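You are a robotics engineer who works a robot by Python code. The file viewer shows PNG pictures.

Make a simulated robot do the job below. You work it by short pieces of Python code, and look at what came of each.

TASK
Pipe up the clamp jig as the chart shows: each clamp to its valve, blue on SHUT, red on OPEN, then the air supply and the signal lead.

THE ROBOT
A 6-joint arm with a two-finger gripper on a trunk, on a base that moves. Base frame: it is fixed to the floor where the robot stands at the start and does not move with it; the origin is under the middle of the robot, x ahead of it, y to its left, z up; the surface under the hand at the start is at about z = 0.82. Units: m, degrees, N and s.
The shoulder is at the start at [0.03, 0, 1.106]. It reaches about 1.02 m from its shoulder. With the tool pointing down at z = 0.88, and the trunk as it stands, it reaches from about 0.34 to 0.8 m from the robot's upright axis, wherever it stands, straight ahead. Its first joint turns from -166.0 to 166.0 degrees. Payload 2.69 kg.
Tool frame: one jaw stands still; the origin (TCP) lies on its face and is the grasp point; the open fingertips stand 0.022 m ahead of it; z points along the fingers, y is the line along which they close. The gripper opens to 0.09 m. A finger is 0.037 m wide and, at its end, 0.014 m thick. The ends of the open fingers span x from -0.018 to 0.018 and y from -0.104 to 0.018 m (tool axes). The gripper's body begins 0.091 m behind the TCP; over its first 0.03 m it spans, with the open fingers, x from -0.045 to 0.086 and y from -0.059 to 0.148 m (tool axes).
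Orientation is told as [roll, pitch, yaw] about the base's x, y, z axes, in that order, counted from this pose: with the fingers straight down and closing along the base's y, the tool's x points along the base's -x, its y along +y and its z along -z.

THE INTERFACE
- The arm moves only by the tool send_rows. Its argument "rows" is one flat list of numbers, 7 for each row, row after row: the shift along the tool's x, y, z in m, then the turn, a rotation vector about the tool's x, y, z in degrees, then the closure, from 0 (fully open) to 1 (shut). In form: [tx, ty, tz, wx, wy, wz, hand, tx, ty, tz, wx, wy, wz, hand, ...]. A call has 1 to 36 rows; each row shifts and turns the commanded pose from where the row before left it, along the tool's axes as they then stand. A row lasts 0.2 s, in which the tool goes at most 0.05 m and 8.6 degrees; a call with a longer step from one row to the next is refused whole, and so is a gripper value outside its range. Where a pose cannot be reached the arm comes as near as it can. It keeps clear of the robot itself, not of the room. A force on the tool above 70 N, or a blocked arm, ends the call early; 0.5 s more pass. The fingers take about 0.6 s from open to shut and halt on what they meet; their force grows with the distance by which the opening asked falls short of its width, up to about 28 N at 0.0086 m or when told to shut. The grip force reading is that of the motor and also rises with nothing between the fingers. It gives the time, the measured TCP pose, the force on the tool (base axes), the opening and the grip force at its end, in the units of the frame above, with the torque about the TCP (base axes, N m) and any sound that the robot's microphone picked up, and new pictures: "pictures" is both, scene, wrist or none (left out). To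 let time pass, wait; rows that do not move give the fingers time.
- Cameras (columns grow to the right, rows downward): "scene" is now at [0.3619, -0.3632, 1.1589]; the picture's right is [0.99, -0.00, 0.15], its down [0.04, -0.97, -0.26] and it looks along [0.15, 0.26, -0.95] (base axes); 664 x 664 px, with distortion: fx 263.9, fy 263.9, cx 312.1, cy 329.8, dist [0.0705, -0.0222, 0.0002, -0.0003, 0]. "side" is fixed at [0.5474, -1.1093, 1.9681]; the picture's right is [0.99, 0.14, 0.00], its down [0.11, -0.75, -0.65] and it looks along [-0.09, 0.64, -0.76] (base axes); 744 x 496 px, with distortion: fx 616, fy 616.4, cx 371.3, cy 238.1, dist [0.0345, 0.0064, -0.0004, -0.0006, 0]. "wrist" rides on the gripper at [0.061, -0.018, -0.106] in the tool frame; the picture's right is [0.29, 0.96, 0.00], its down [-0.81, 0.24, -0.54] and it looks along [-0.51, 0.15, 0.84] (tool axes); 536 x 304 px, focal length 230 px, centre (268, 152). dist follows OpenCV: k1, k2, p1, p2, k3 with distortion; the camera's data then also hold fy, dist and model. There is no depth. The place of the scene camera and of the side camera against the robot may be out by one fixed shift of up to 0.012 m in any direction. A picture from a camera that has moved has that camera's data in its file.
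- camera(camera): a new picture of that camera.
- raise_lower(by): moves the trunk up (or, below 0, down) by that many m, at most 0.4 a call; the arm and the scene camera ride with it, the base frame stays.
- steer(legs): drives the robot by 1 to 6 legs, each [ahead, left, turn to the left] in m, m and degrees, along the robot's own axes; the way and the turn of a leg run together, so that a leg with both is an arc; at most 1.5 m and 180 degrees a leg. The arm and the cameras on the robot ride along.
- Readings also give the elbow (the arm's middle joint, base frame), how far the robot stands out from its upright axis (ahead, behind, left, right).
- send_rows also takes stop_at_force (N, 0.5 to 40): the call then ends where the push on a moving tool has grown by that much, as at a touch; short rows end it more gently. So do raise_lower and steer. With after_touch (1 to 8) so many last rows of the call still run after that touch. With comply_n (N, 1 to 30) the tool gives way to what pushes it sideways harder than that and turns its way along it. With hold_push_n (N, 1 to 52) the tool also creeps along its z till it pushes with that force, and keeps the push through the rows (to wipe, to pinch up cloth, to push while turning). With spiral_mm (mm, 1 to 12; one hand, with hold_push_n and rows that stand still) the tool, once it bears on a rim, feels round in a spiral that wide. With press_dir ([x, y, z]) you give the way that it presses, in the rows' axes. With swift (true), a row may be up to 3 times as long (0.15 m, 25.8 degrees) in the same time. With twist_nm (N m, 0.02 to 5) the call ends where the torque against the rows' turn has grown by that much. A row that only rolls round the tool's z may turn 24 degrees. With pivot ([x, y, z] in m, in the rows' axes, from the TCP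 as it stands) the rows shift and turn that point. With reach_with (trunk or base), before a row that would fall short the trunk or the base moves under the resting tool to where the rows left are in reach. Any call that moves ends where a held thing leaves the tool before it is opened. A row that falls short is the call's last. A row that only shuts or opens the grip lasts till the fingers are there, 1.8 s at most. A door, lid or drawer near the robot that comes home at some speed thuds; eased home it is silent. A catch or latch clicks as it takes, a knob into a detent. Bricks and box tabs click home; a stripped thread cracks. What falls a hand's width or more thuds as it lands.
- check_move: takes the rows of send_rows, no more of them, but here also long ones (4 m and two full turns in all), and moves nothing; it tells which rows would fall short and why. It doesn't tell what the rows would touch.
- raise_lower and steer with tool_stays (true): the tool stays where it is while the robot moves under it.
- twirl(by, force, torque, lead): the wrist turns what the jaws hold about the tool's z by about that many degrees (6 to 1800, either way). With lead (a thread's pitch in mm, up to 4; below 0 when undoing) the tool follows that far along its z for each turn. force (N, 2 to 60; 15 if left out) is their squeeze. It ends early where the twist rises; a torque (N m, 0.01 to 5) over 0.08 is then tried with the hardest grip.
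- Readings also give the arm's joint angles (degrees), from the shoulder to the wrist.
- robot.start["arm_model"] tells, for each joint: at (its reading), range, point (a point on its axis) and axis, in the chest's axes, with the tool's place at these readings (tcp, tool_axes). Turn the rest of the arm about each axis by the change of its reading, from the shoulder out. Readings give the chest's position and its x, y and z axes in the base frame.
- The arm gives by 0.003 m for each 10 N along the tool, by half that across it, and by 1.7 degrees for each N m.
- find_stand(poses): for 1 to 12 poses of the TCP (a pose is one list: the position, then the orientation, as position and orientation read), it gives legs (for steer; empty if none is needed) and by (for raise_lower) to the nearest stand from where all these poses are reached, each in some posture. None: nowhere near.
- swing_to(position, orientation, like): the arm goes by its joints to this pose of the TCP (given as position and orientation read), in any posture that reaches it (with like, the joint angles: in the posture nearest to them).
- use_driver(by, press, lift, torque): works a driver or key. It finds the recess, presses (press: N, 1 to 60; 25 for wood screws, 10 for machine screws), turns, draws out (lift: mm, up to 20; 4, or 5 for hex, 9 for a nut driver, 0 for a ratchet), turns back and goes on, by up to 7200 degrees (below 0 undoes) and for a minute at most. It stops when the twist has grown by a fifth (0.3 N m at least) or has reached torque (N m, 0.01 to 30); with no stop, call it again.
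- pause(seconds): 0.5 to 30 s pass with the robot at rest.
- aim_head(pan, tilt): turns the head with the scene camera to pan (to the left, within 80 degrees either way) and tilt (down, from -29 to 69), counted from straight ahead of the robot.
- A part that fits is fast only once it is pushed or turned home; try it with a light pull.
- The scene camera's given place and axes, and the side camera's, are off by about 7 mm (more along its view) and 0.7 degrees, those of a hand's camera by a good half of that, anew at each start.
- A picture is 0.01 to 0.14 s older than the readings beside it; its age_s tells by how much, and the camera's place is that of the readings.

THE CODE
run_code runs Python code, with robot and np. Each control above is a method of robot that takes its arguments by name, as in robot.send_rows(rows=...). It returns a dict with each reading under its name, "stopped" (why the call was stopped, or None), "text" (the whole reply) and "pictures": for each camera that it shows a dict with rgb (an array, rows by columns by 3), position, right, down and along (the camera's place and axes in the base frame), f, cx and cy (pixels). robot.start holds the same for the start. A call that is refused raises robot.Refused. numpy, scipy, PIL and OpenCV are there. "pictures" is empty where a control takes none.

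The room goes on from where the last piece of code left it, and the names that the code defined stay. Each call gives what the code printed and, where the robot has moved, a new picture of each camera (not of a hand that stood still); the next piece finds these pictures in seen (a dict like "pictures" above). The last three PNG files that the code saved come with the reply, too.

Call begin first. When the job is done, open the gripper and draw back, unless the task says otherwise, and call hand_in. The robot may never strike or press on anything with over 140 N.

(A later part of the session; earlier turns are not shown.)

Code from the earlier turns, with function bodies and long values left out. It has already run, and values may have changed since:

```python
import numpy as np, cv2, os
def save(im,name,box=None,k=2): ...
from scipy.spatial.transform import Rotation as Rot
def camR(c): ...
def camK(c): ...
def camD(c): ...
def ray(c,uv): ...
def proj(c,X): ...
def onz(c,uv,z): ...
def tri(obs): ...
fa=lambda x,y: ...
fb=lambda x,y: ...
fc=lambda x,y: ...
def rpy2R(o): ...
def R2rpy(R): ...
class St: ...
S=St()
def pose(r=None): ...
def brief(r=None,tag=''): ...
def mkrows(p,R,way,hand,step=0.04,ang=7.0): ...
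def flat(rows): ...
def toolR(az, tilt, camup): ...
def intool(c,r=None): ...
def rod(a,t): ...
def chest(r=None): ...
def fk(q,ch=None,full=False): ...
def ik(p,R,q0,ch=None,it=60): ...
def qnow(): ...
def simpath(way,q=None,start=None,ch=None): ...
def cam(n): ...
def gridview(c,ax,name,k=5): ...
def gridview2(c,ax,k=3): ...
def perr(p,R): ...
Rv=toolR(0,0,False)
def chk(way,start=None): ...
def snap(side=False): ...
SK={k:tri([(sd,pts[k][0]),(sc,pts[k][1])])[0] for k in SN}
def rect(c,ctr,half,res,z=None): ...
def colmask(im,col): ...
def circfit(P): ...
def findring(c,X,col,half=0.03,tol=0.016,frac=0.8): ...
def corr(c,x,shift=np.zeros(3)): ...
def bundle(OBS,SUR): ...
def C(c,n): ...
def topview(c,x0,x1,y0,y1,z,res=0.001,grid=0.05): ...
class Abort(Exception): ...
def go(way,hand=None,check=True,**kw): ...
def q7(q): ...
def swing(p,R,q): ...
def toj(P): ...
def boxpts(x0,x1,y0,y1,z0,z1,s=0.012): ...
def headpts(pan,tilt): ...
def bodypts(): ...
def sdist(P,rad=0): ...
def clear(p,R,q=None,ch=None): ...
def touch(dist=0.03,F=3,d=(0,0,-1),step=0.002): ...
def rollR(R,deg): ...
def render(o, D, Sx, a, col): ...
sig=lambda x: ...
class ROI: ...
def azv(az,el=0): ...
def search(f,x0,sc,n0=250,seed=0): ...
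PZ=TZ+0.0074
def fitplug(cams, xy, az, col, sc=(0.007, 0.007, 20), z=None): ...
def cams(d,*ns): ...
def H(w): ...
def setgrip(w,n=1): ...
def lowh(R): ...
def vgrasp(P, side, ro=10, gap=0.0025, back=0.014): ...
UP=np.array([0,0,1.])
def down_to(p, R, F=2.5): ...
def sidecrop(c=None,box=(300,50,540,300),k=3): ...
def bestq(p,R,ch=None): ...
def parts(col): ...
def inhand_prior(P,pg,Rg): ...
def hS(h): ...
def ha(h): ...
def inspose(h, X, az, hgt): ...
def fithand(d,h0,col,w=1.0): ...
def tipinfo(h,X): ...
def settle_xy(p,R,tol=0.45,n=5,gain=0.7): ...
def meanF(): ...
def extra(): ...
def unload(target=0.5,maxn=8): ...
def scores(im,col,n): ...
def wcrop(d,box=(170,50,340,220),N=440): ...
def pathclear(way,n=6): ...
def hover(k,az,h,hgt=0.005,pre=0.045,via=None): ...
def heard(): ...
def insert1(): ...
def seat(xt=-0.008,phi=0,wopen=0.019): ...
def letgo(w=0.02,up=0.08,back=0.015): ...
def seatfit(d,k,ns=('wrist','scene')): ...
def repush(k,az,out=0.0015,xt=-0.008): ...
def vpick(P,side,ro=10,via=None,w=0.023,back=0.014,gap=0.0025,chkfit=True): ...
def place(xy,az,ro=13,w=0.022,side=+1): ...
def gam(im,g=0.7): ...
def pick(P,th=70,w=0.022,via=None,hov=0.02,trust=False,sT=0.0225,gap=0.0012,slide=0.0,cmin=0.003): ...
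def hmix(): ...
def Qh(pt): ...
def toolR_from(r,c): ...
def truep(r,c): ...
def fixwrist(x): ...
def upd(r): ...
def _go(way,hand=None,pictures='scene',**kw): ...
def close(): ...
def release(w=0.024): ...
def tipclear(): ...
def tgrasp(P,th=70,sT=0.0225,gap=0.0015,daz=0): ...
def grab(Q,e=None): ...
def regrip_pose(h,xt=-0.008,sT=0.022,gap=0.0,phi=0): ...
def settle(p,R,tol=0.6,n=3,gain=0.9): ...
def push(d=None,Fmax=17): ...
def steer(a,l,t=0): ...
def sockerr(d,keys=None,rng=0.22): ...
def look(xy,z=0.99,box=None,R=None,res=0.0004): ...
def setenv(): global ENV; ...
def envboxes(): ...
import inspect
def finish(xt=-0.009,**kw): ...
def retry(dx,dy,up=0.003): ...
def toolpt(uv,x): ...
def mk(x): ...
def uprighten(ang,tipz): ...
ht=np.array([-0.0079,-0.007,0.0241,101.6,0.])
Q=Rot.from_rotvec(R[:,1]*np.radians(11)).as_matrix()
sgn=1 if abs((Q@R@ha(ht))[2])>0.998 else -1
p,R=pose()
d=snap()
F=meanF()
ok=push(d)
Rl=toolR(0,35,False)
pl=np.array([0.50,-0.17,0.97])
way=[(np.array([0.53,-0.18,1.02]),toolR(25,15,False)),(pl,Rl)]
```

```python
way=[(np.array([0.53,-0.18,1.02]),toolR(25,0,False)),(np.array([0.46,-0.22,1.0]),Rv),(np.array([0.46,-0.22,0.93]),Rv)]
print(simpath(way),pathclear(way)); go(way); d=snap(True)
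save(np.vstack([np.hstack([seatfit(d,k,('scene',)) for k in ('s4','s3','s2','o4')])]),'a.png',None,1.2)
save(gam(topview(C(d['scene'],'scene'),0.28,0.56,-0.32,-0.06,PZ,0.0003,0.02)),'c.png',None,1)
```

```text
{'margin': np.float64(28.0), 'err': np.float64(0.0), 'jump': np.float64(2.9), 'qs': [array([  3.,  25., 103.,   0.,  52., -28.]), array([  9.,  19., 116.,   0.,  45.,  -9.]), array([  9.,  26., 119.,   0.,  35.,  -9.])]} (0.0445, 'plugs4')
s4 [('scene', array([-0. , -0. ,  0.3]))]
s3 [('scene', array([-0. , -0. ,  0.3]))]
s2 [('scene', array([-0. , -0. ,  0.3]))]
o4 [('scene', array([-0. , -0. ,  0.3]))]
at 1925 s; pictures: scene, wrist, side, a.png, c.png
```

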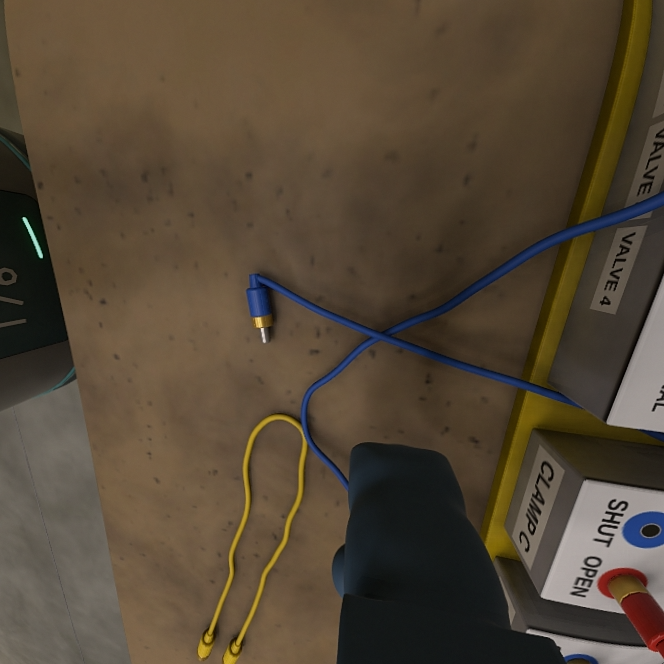

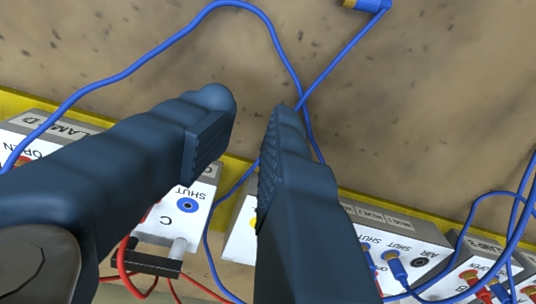

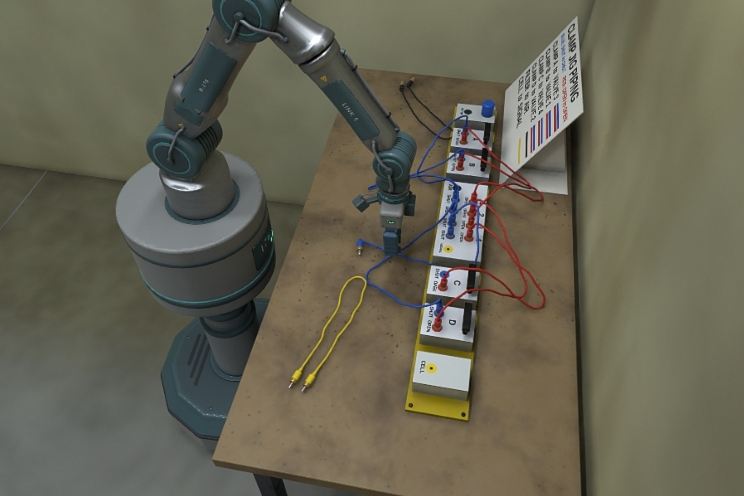

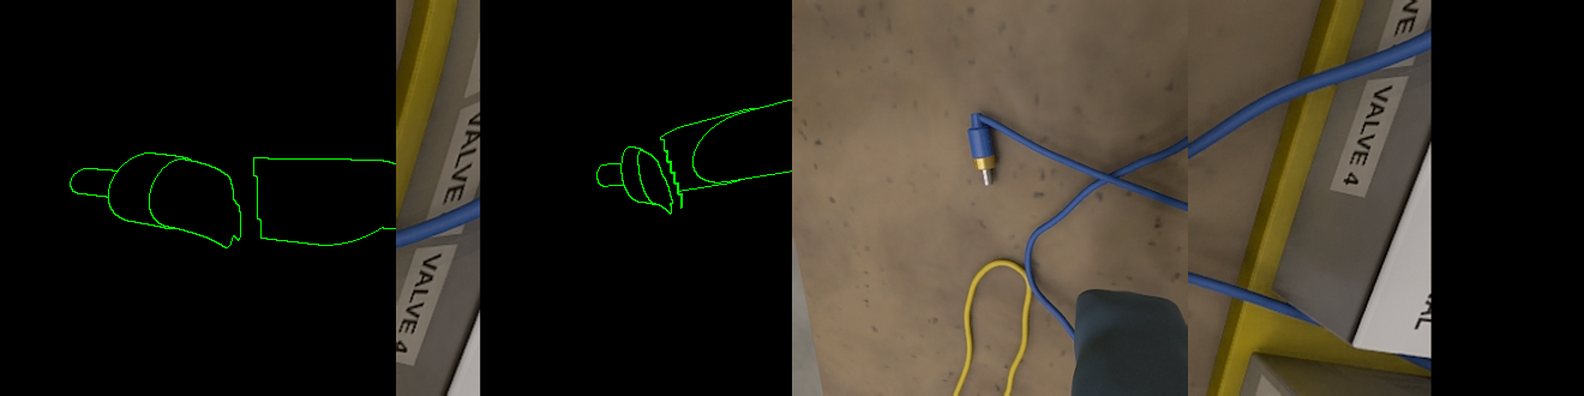

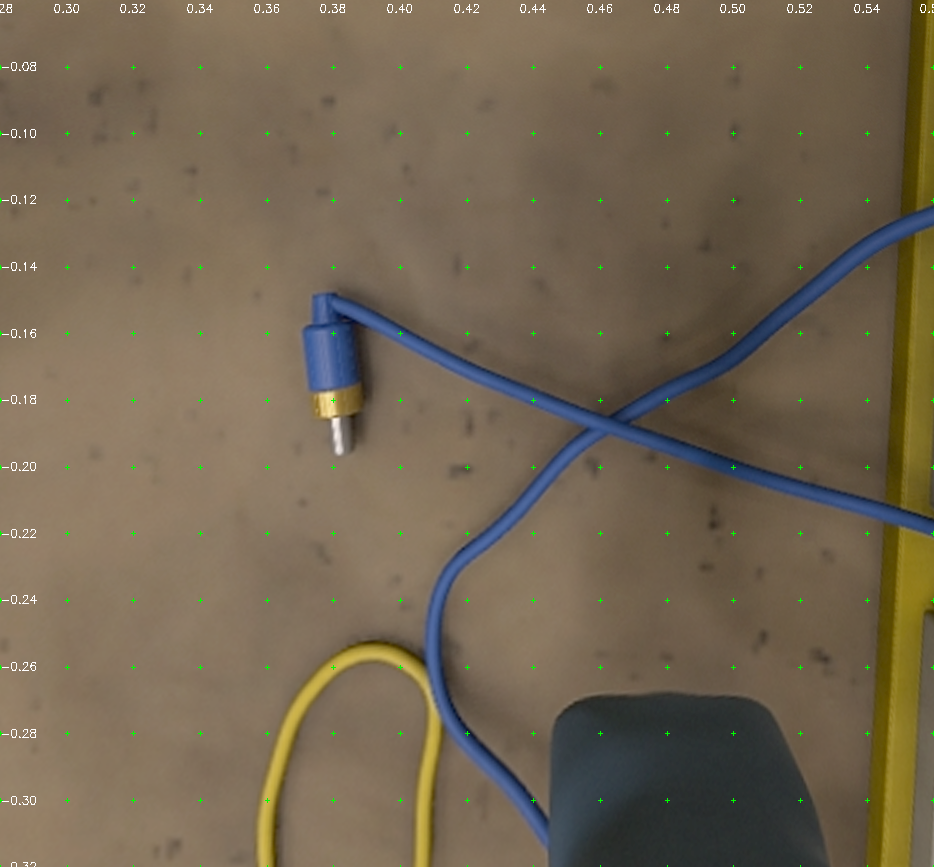

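```python
P=fitplug(cams(d,'scene'),(0.380,-0.171),-85,'b',(0.004,0.004,8)); print(P['S'],P['az'],P['q']); save(P['img'],'a.png',None,1)
for side in (1,-1):
    p,R=vgrasp(P,side,10,0.0025,0.002); print(side,p,R[:,1],bestq(p,R).round(0),clear(p,R))
```

```text
[ 0.3812 -0.1836  0.8279] -84.54161622321807 [0.37]
1 [ 0.3738 -0.1823  0.8422] [-0.9803 -0.0937  0.1736] [  4.  34. 128.  -3.  28. -96.] (0.0897, 'table')
-1 [ 0.3884 -0.1809  0.8422] [0.9803 0.0937 0.1736] [  6.  30. 140.  69.   2.  11.] (0.0789, 'jig')
at 1925 s; pictures: a.png
```

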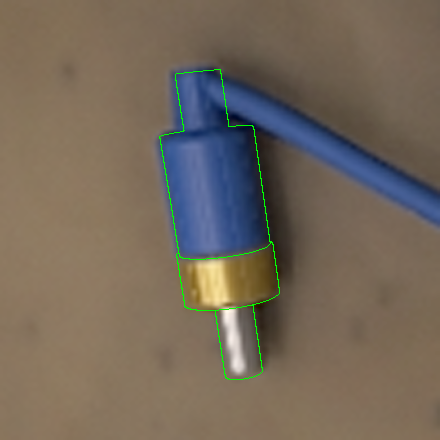

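```python
go([([0.44,-0.24,1.08],Rv)]); steer(0.0,0.19)
p,R=vgrasp(P,1,10,0.0025,0.003); via=[([0.39,-0.17,1.05],toolR(50,0,False))]
Rf=rollR(toolR(150,0,True),-10)
print(simpath(via+[(p+0.08*UP,R),(p,R),(p+0.025*UP,R),(np.array([0.345,-0.165,p[2]+0.025]),rollR(toolR(210,0,True),-10)),(np.array([0.345,-0.128,p[2]+0.025]),Rf),(np.array([0.345,-0.128,p[2]]),Rf)]))
vpick(P,1,10,via=via,w=0.020,back=0.003); brief()
```

```text
[-0.0258, 0.0439, 0.3] None 
{'margin': np.float64(13.7), 'err': np.float64(0.0), 'jump': np.float64(5.5), 'qs': [array([ 29.,  13., 116.,   0.,  51., -79.]), array([  28.,   28.,  118.,   -8.,   43., -117.]), array([  28.,   38.,  118.,  -10.,   33., -115.]), array([  28.,   35.,  118.,   -9.,   36., -116.]), array([ 34.,  32., 124.,   8.,  33., -71.]), array([ 33.,  28., 133.,  29.,  21., -30.]), array([ 33.,  32., 133.,  34.,  18., -35.])]}
vpick [ 0.3737 -0.1813  0.8422] (0.0571, 'table')
refit [-0.6 -0.4  0. ] -0.5 [0.45]
down: dz 0.1 xy err [-0.3 -0. ] F [1.2, -0.7, 0.6] True
width 0.0114 26.8
 t 1943.7 p [0.37413, -0.18093, 0.86763] o [10.066, -0.201, 95.332] F [-0.2, -0.5, -0.7] w 0.0114 g 26.8 q [28.0, 34.1, 0.0, 118.9, -9.2, 35.7, -115.2] 
   >> mean force: [0.49, 0.14, -0.71] | joints allow a turn about the tool's z of: [280.0, -50.0]
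at 1944 s; pictures: scene, wrist, side, a.png
```

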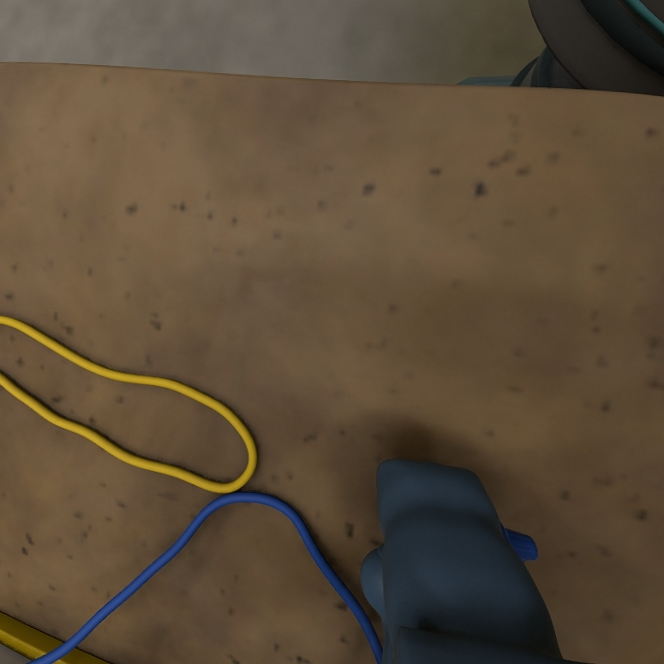

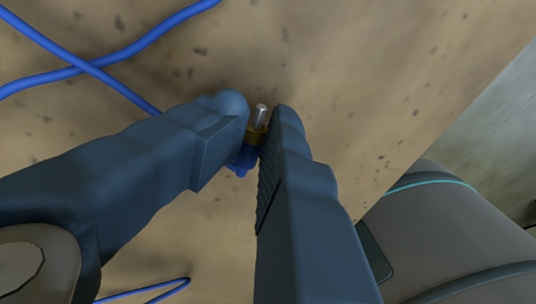

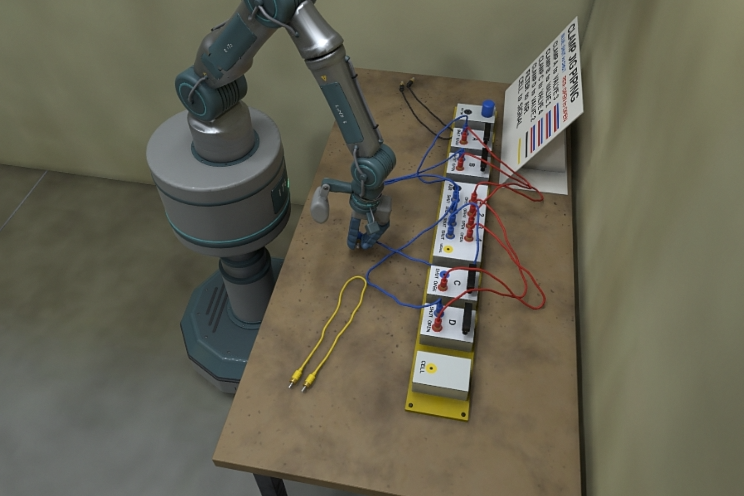

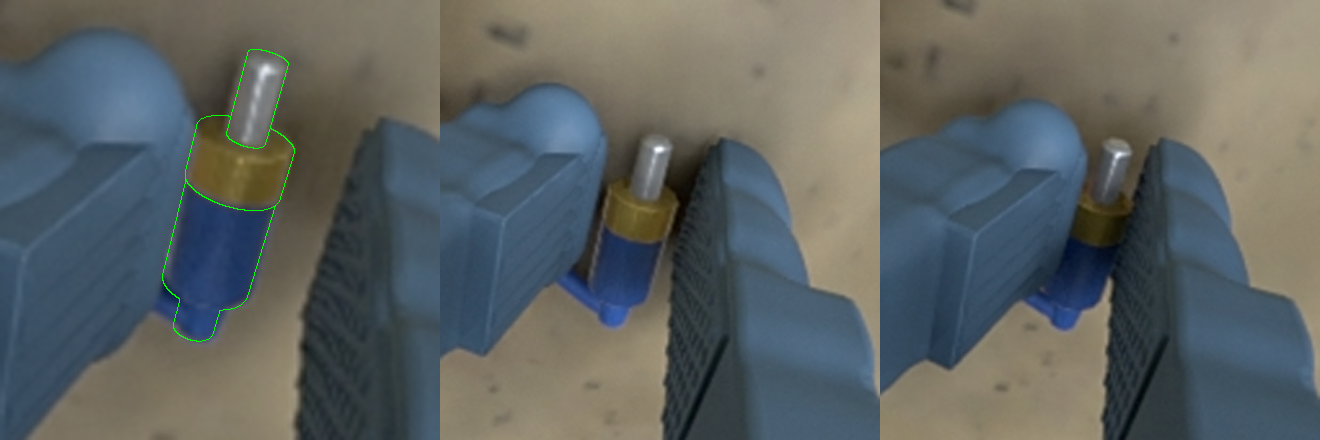

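```python
z=S.cmd[0][2]-0.008
way=[(np.array([0.352,-0.172,z]),rollR(toolR(240,0,True),-10)),(np.array([0.34,-0.148,z]),rollR(toolR(195,0,True),-10)),(np.array([0.345,-0.12,z]),rollR(toolR(152,0,True),-10))]
go(way,step=0.006,ang=5)
place((0.345,-0.12),152,10,w=0.021,side=1)
d=look((0.35,-0.14),z=0.99,box=(0.26,0.56,-0.30,-0.02),res=0.0003)
```

```text
down: dz 0.1 xy err [0.3 0.8] F [-0.5, -1.0, 0.9] True
at 1959 s; pictures: scene, wrist, side, c.png
```

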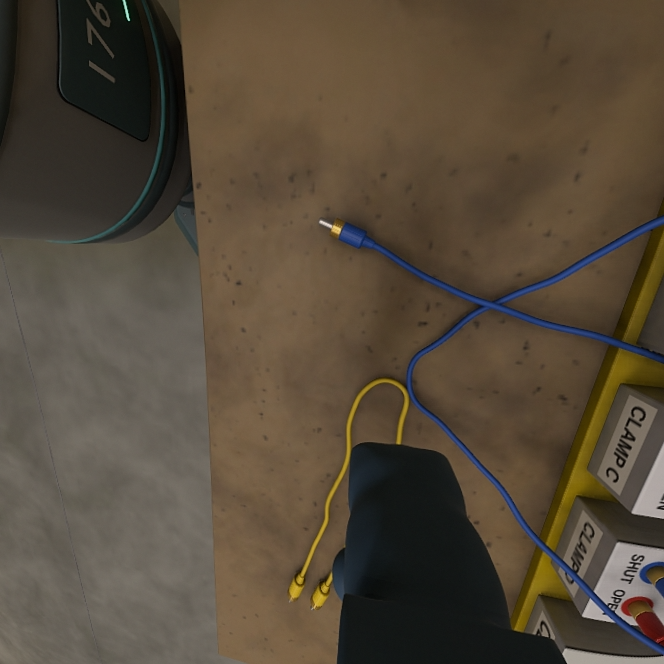

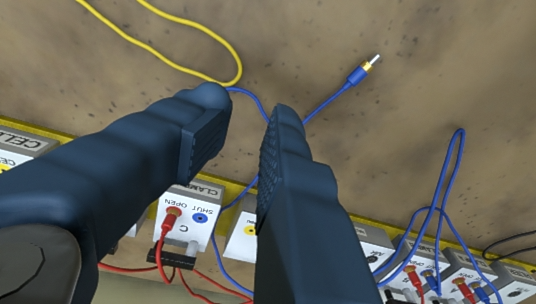

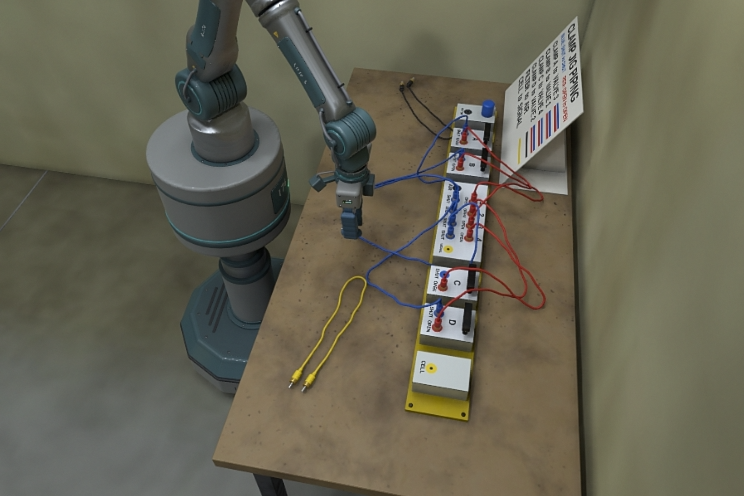

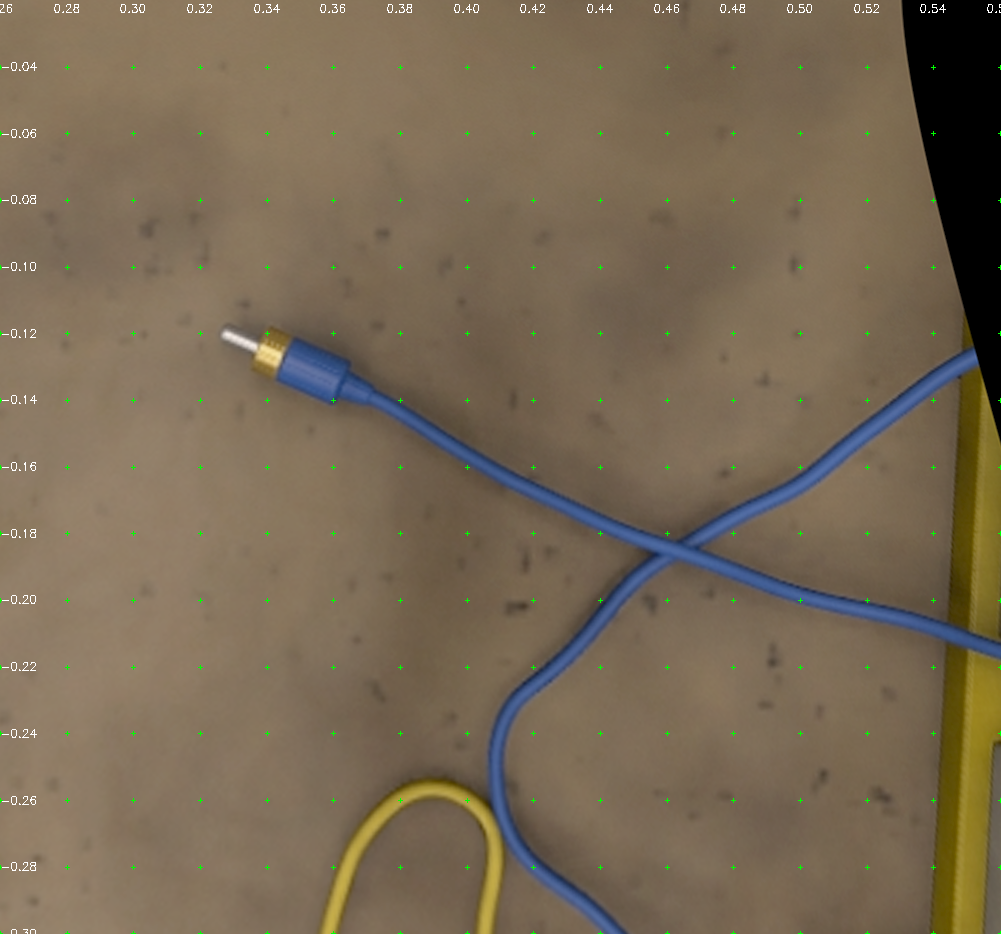

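```python
P=fitplug(cams(d,'scene','wrist'),(0.351,-0.13),157,'b',(0.004,0.004,8)); print(P['S'],P['az'],P['q']); save(P['img'],'a.png',None,1)
for th in (55,58,60,63):
    p,R=tgrasp(P,th); q=bestq(p,R); print(th,p,q.round(0),clear(p,R,q),p-0.238*R[:,2])
p,R=tgrasp(P,58); via=[([0.36,-0.135,0.99],toolR(P['az'],25,True))]
print(simpath(via+[(p+0.08*UP,R),(p,R)]))
```

```text
[ 0.3387 -0.1247  0.8279] 157.2149202307551 [0.37, 0.12]
55 [ 0.358  -0.1237  0.8448] [25. 58. 92. -1. 85. -1.] (0.0325, 'plugs4') [ 0.5378 -0.1992  0.9813]
58 [ 0.3593 -0.1243  0.8442] [24. 60. 89. -1. 88. -1.] (0.0227, 'plugs4') [ 0.5454 -0.2024  0.9703]
60 [ 0.3601 -0.1246  0.8438] [24. 62. 88. -1. 91. -1.] (0.0168, 'plugs4') [ 0.5501 -0.2044  0.9628]
63 [ 0.3612 -0.1251  0.8431] [24. 64. 85. -1. 94. -1.] (0.009, 'plugs4') [ 0.5567 -0.2072  0.9512]
{'margin': np.float64(20.7), 'err': np.float64(0.0), 'jump': np.float64(4.7), 'qs': [array([ 26.,  26., 111.,  -1.,  68.,  -2.]), array([24., 51., 92., -1., 94., -1.]), array([24., 60., 89., -1., 88., -1.])]}
at 1959 s; pictures: a.png
```

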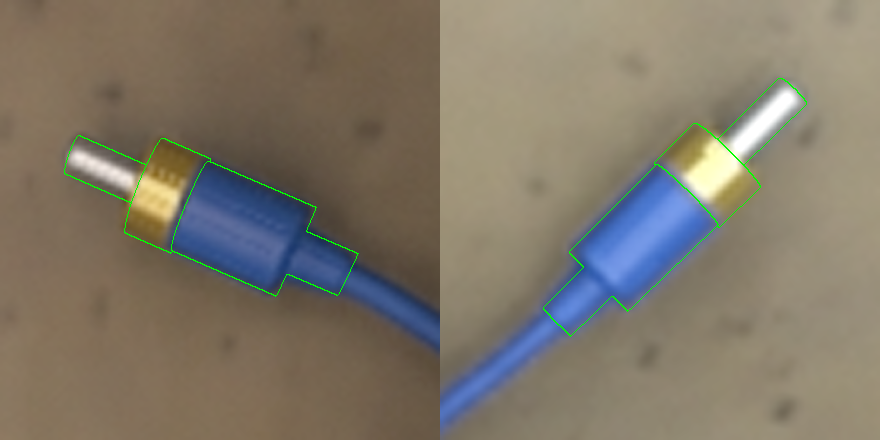

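```python
Hh=pick(P,th=60,w=0.022,via=via,sT=0.0233)
print(Hh); brief()
```

```text
pick [ 0.3607 -0.1252  0.8438] clear (0.0169, 'plugs4')
refit [0.3 0.4 0. ] -0.7 [0.33]
down: dz 0.2 xy err [ 0.5 -0.1] F [0.3, -0.8, 2.8] True
width 0.0127 28.0 prior [-0.004  -0.0069  0.0252 59.9878  0.    ] fit [-0.0039 -0.0067  0.0257 60.0588 -1.9306] 0.34
[-0.0039 -0.0067  0.0254 60.0233 -1.9306]
 t 1973.4 p [0.36026, -0.12477, 0.86418] o [0.169, 59.956, -22.646] F [-0.7, 0.0, -0.4] w 0.0127 g 28.0 q [24.3, 58.6, 0.0, 89.7, -1.0, 91.5, -0.7] 
   >> mean force: [0.31, 0.02, -0.29] | joints allow a turn about the tool's z of: [170.0, -170.0]
at 1973 s; pictures: scene, wrist, side, a.png
```

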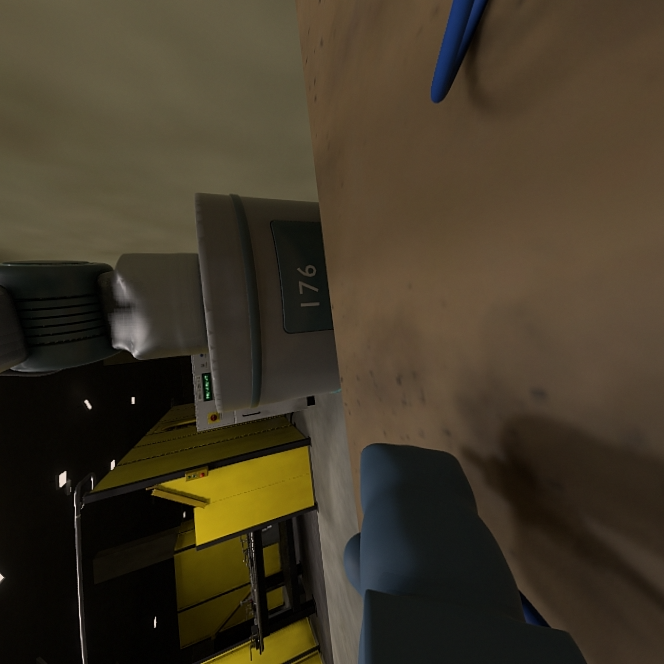

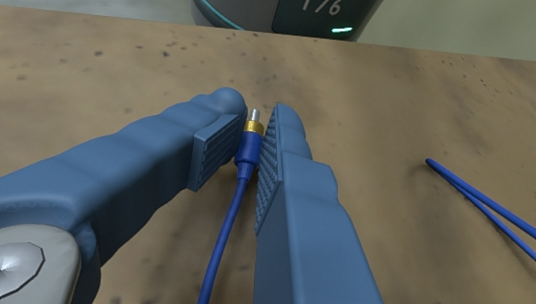

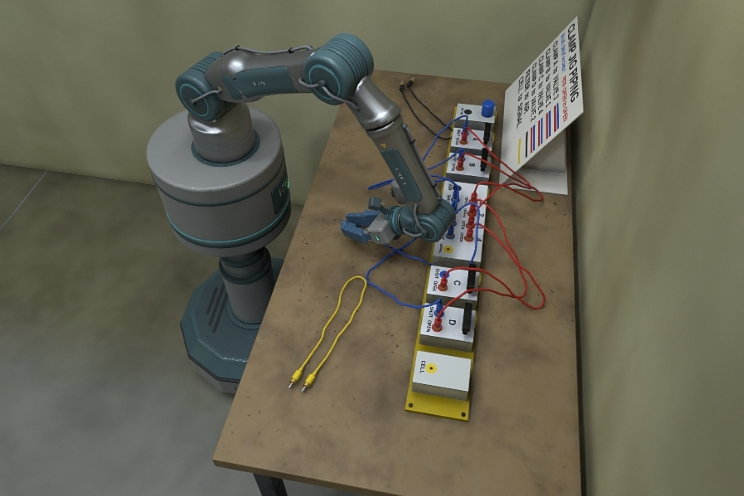

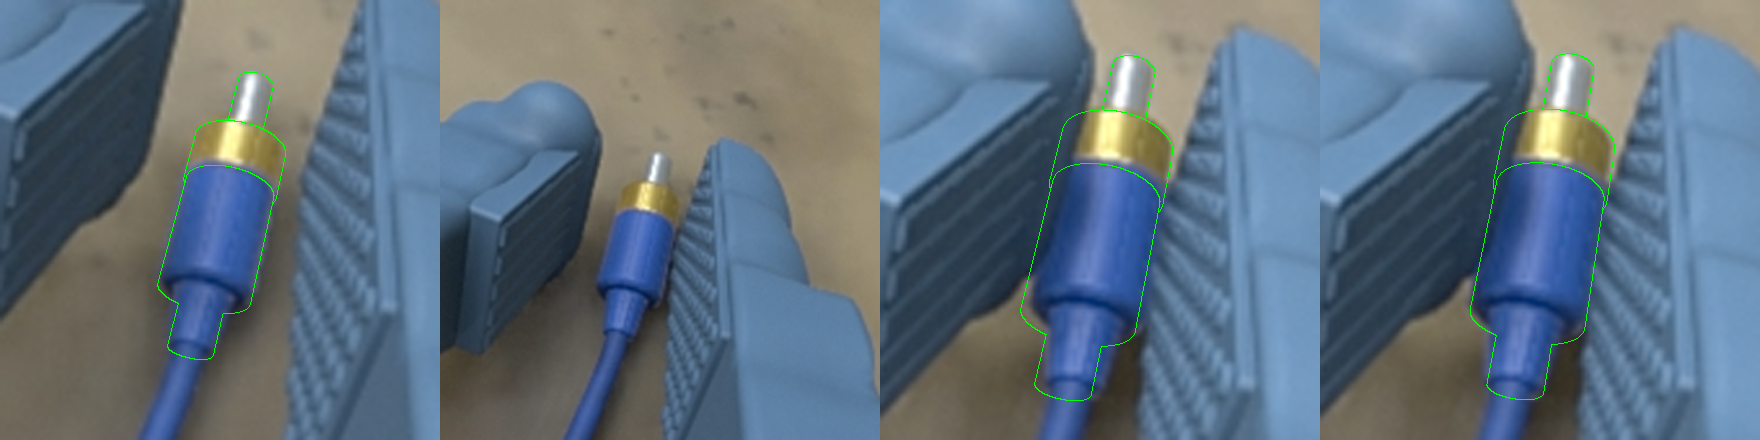

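```python
Rp=S.cmd[1]
for az in (-55,-65,-75):
    way=[(S.cmd[0]+np.array([0.005,-0.005,0.06]),Rp),([0.40,-0.18,0.95],toolR(P['az'],25,True)),([0.44,-0.24,0.955],toolR(-45,0,False)),([0.49,-0.27,0.955],toolR(az,30,False))]
    pi,Ri=inspose(Hh,SK['Cs'],az,0.005)
    print(az,simpath(way+[(pi+0.035*UP,Ri),(pi,Ri)]),pathclear(way),clear(pi-0.012*UP,Ri))
```

```text
-55 {'margin': np.float64(17.5), 'err': np.float64(0.0), 'jump': np.float64(19.0), 'qs': [array([25., 53., 89., -1., 97., -1.]), array([ 28.,  36., 101.,  -2.,  68.,  -4.]), array([ 33.,  30., 107.,   0.,  43.,  12.]), array([ 27.,  28., 117., -61.,  16.,  85.]), array([ 21.,  36., 104., -48.,  20.,  77.]), array([ 21.,  39., 104., -57.,  18.,  87.])]} (0.0233, 'table') (0.0219, 'plugo3')
-65 {'margin': np.float64(17.5), 'err': np.float64(0.0), 'jump': np.float64(13.5), 'qs': [array([25., 53., 89., -1., 97., -1.]), array([ 28.,  36., 101.,  -2.,  68.,  -4.]), array([ 33.,  30., 107.,   0.,  43.,  12.]), array([ 25.,  29., 115., -59.,  22.,  93.]), array([ 19.,  37., 101., -48.,  27.,  87.]), array([ 19.,  41., 101., -54.,  24.,  94.])]} (0.0233, 'table') (0.0193, 'plugo4')
-75 {'margin': np.float64(17.5), 'err': np.float64(0.0), 'jump': np.float64(9.9), 'qs': [array([25., 53., 89., -1., 97., -1.]), array([ 28.,  36., 101.,  -2.,  68.,  -4.]), array([ 33.,  30., 107.,   0.,  43.,  12.]), array([ 23.,  30., 112., -55.,  29.,  99.]), array([ 18.,  39.,  97., -46.,  34.,  95.]), array([ 18.,  43.,  97., -51.,  31., 100.])]} (0.0233, 'table') (0.022, 'plugo4')
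at 1973 s; pictures: none, as the robot has not moved
```

```python
az=-72
way=[(S.cmd[0]+np.array([0.005,-0.005,0.06]),Rp),([0.40,-0.18,0.95],toolR(P['az'],25,True)),([0.44,-0.24,0.955],toolR(-50,0,False))]
go(way,step=0.012,ang=5); upd(robot.aim_head(pan=70,tilt=20))
go([([0.49,-0.27,0.955],toolR(az,30,False))],step=0.01,ang=4); d=snap(True)
h2,q,im=fithand(d,Hh,'b'); print(Hh,h2,q); save(im,'b.png',None,1)
Hh=0.35*np.array(Hh)+0.65*np.array(h2)
hover('Cs',az,Hh,pre=0.035)
```

```text
[-0.0039 -0.0067  0.0254 60.0233 -1.9306] [-0.0042 -0.0067  0.026  60.5202 -2.0209] 0.56
clear (0.0135, 'plugCo') (0.0222, 'plugo3')
{'wrist': [('Cs', array([0.6, 0.2]))], 'scene': []}
tip [ 0.4 -0.1  4.8] [ 0.09 -0.46 -0.13] [18.4, 41.6, 0.0, 99.0, -51.3, 29.2, 97.7]
at 1989 s; pictures: scene, wrist, side, b.png, a.png
```

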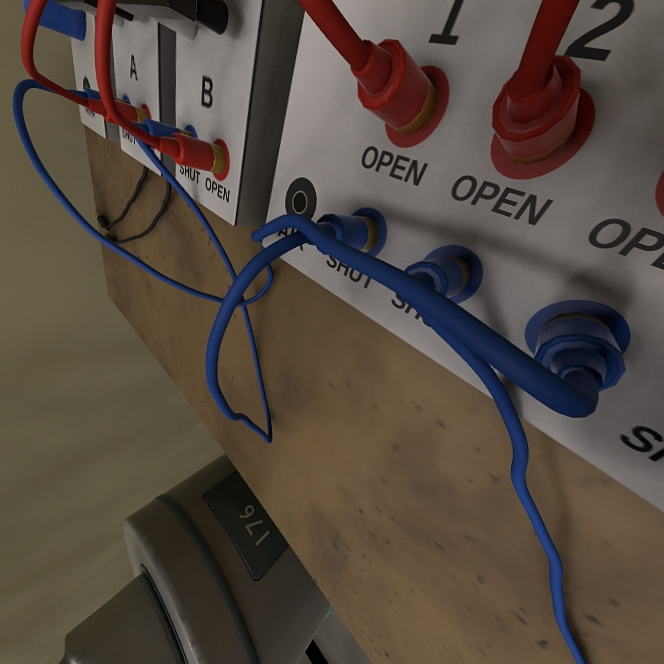

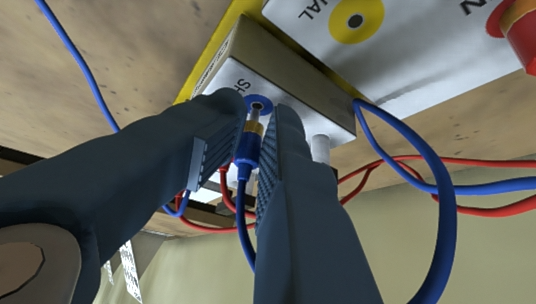

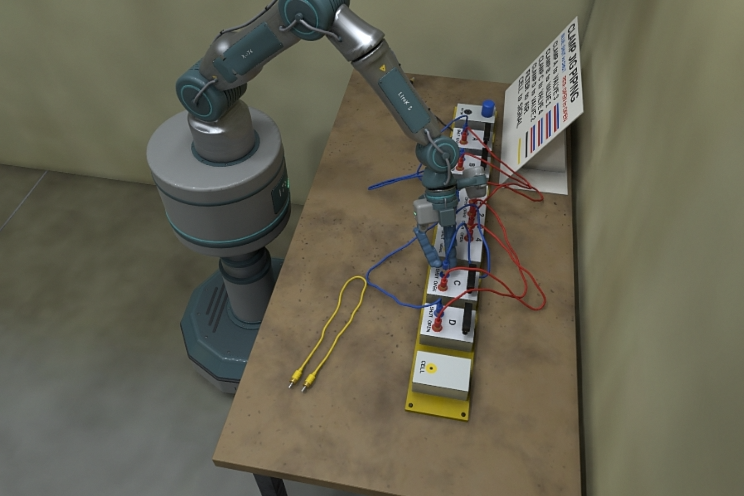

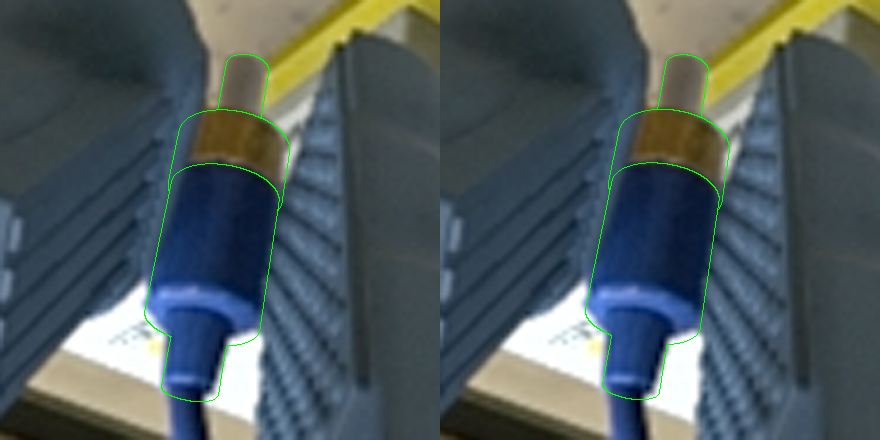

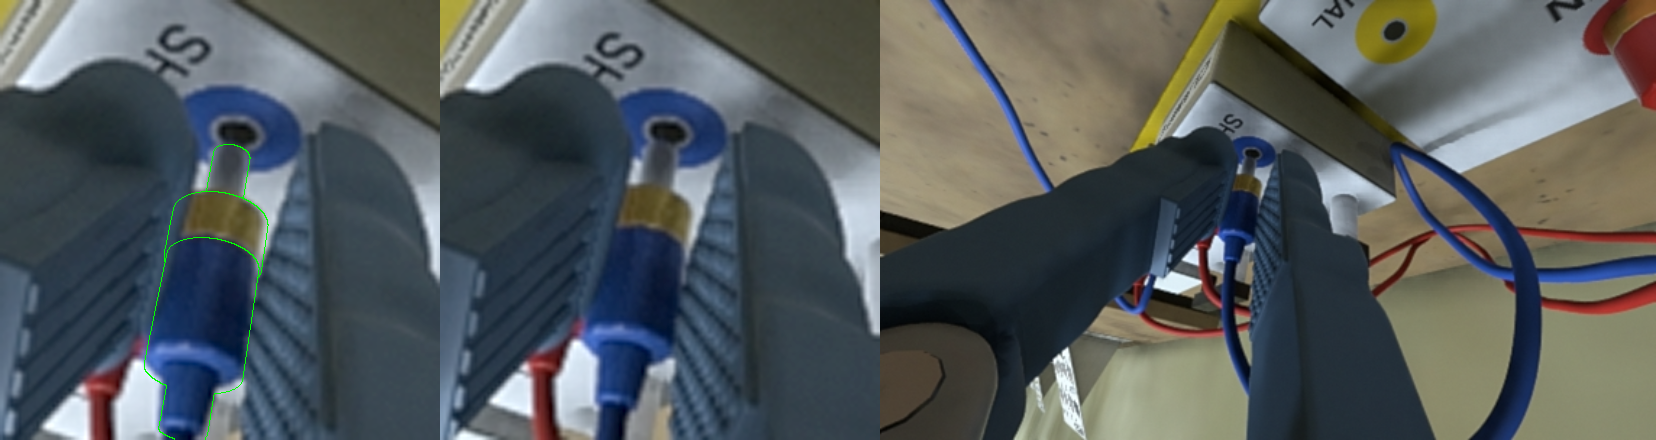

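```python
d=retry(0.6,0.1,up=-0.002)
print(finish()); brief()
```

```text
retry at [0.4 0.1 2. ] [ 0.1  -0.15 -0.11]
in [ 0.9  0.1 -5.5] [0.33 2.45 2.86] tipclear 1.7 0.4/-0.6 -1.0/0.1 -1.9/1.6 -3.1/3.4 -4.7/3.5 -5.5/2.9
regrip [ 0.7 -0.  -4.4] [1.43 1.31 0.12] 0.0134 28.0
['heard: snap'] [  0.7   0.2 -10.7]
push [  0.6   0.2 -10.7] [-0.67  2.25 18.56] tipclear 6.8 -4.4/3.3 -4.6/7.0 -5.4/9.0 -5.9/10.3 -6.8/14.0 -8.9/14.7 -10.7/15.8 -10.7/18.6
eased [2.61 0.98 2.78] [  0.6   0.3 -10.7] []
False
 t 2013.2 p [0.5903, -0.25302, 0.90079] o [0.304, -0.276, -71.659] F [3.1, 0.8, 1.7] w 0.0134 g 27.6 q [26.8, 49.1, 0.0, 79.0, 0.0, 51.3, 45.1] 
   >> mean force: [3.09, 1.12, 2.63] | joints allow a turn about the tool's z of: [120.0, -210.0]
at 2013 s; pictures: scene, wrist, side, a.png
```

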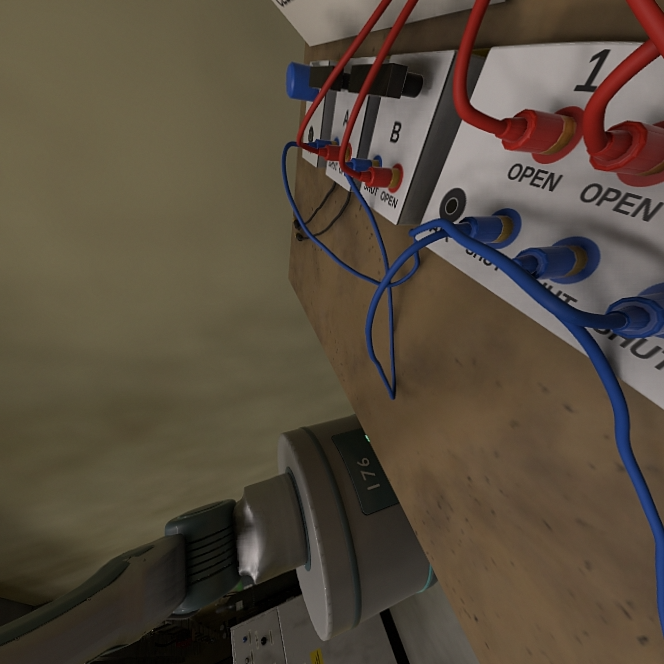

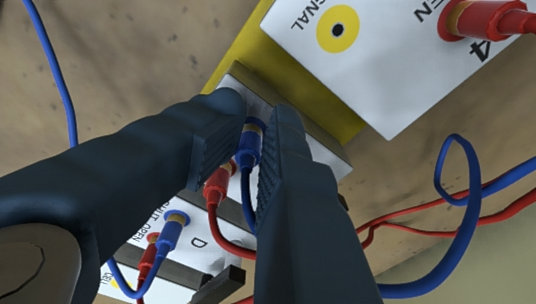

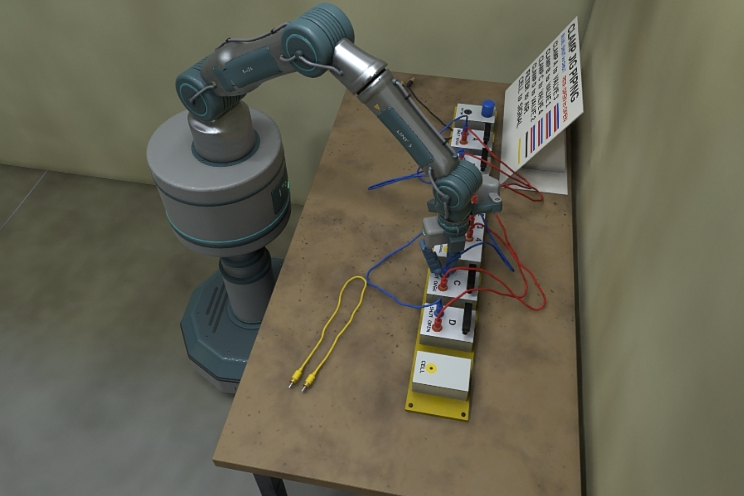

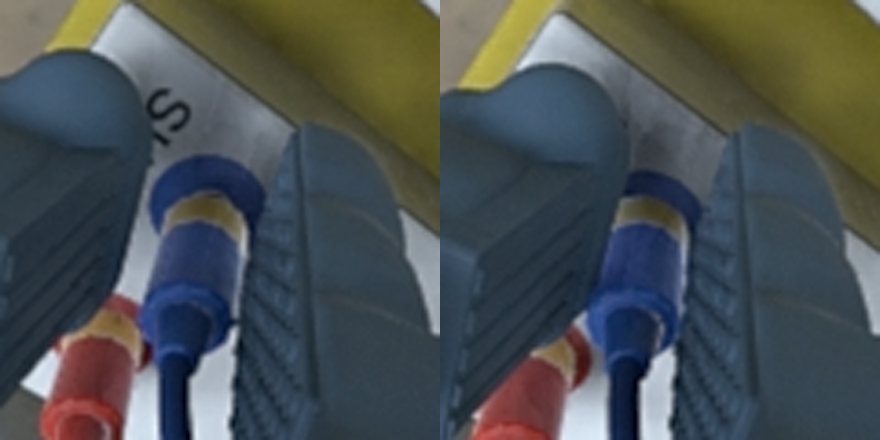

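```python
letgo(w=0.02,up=0.09,back=0.02); setenv()
go([([0.50,-0.25,1.08],toolR(-40,0,False)),([0.42,-0.26,1.06],Rv)])
upd(robot.aim_head(pan=-55,tilt=10))
pl=np.array([0.42,-0.27,0.90]); print(clear(pl,Rv),simpath([(pl,Rv)])); B=bodypts()@Rv.T+pl; print(B.min(0),B.max(0))
go([(pl,Rv)]); d=snap(True); print(d['scene']['position'],d['scene']['along'])
save(np.vstack([np.hstack([seatfit(d,k,('scene',)) for k in ks]) for ks in (('s2','s3','s4','o4'),('Cs','Co','Ds','Do'))]),'a.png',None,1.2)
```

```text
['Bo', 'o1', 's1', 'Bs', 'o2', 'Do', 'Ao', 'o3', 'o4', 'Co', 'Ds', 's2', 's3', 'As', 's4', 'Cs'] [-0.2, 0.2, 0.0] []
(0.117, 'plugs4') {'margin': np.float64(38.6), 'err': np.float64(0.0), 'jump': np.float64(2.5), 'qs': [array([ 37.,  35., 108.,   0.,  36., -37.])]}
[ 0.334  -0.332   0.9723] [ 0.5243 -0.146   1.1   ]
[ 0.5122 -0.1761  1.001 ] [ 0.8064 -0.1753 -0.5647]
s2 [('scene', array([-0.3,  0.4, -0.3]))]
s3 [('scene', array([0.4, 0.2, 0.1]))]
s4 [('scene', array([0.4, 0.4, 0.1]))]
o4 [('scene', array([ 0.3, -0.2,  0.7]))]
Cs [('scene', array([-0. , -0.3,  2.1]))]
Co [('scene', array([0.5, 0.2, 1.4]))]
Ds [('scene', array([-0.2, -0.2,  0.8]))]
Do [('scene', array([0.2, 0.1, 0.6]))]
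at 2025 s; pictures: scene, wrist, side, a.png
```

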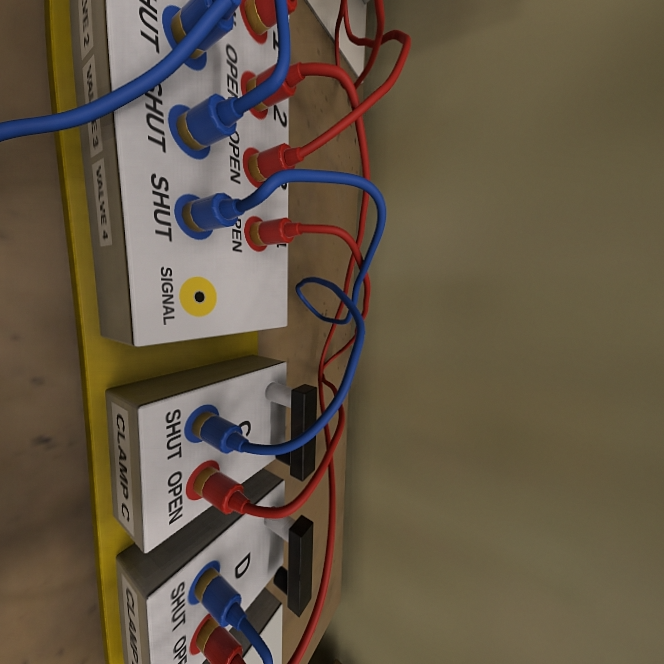

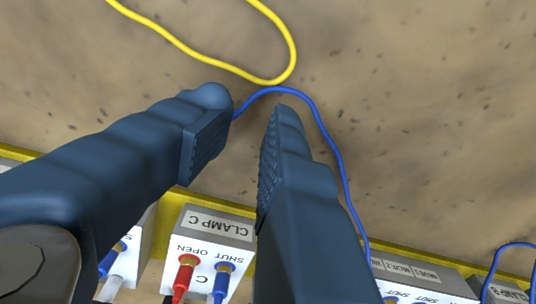

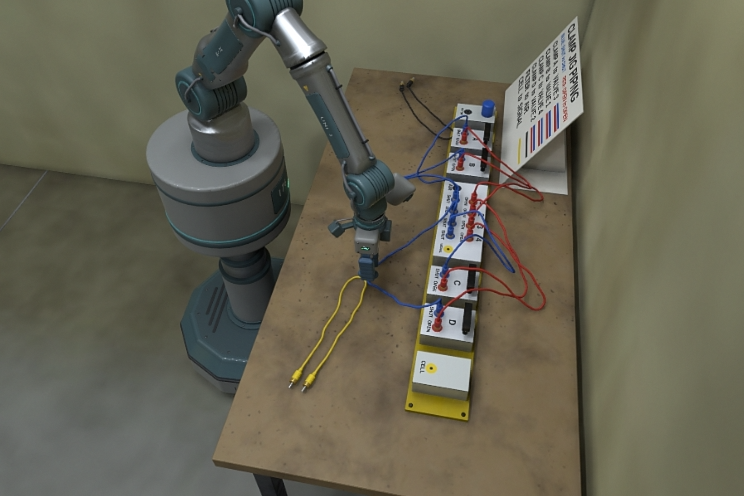

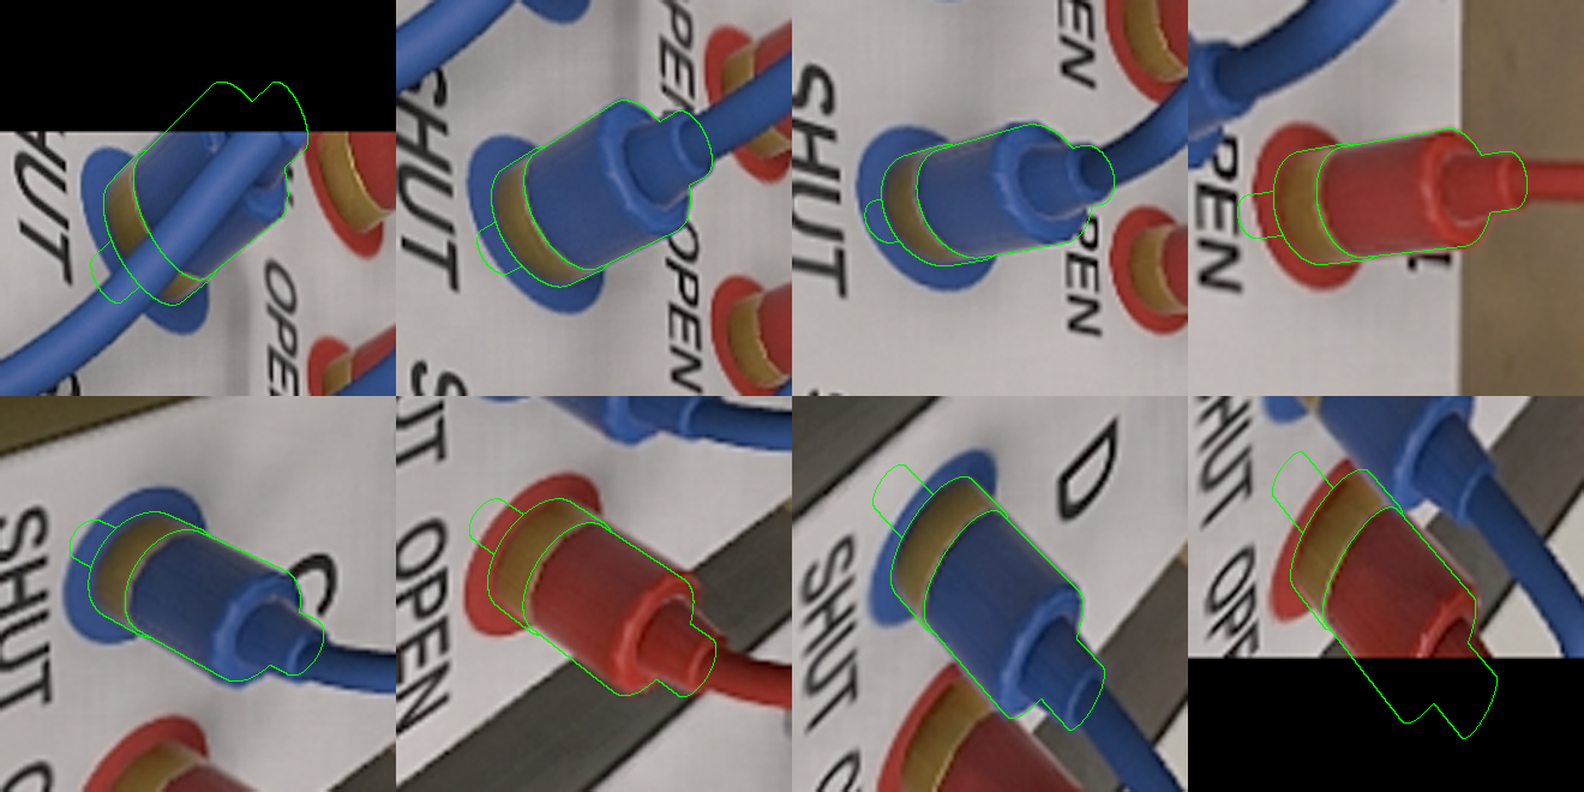

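```python
go([([0.42,-0.25,1.08],Rv)]); upd(robot.aim_head(pan=10,tilt=15))
go([([0.622,0.03,1.06],Rv)],hand=H(0.002)); d=snap(True)
save(d['wrist']['rgb'],'a.png',None,2.5)
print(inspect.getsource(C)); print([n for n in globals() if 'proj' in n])
```

```text
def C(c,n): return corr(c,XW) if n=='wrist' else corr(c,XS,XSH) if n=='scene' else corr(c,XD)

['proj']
at 2032 s; pictures: scene, wrist, side, a.png
```

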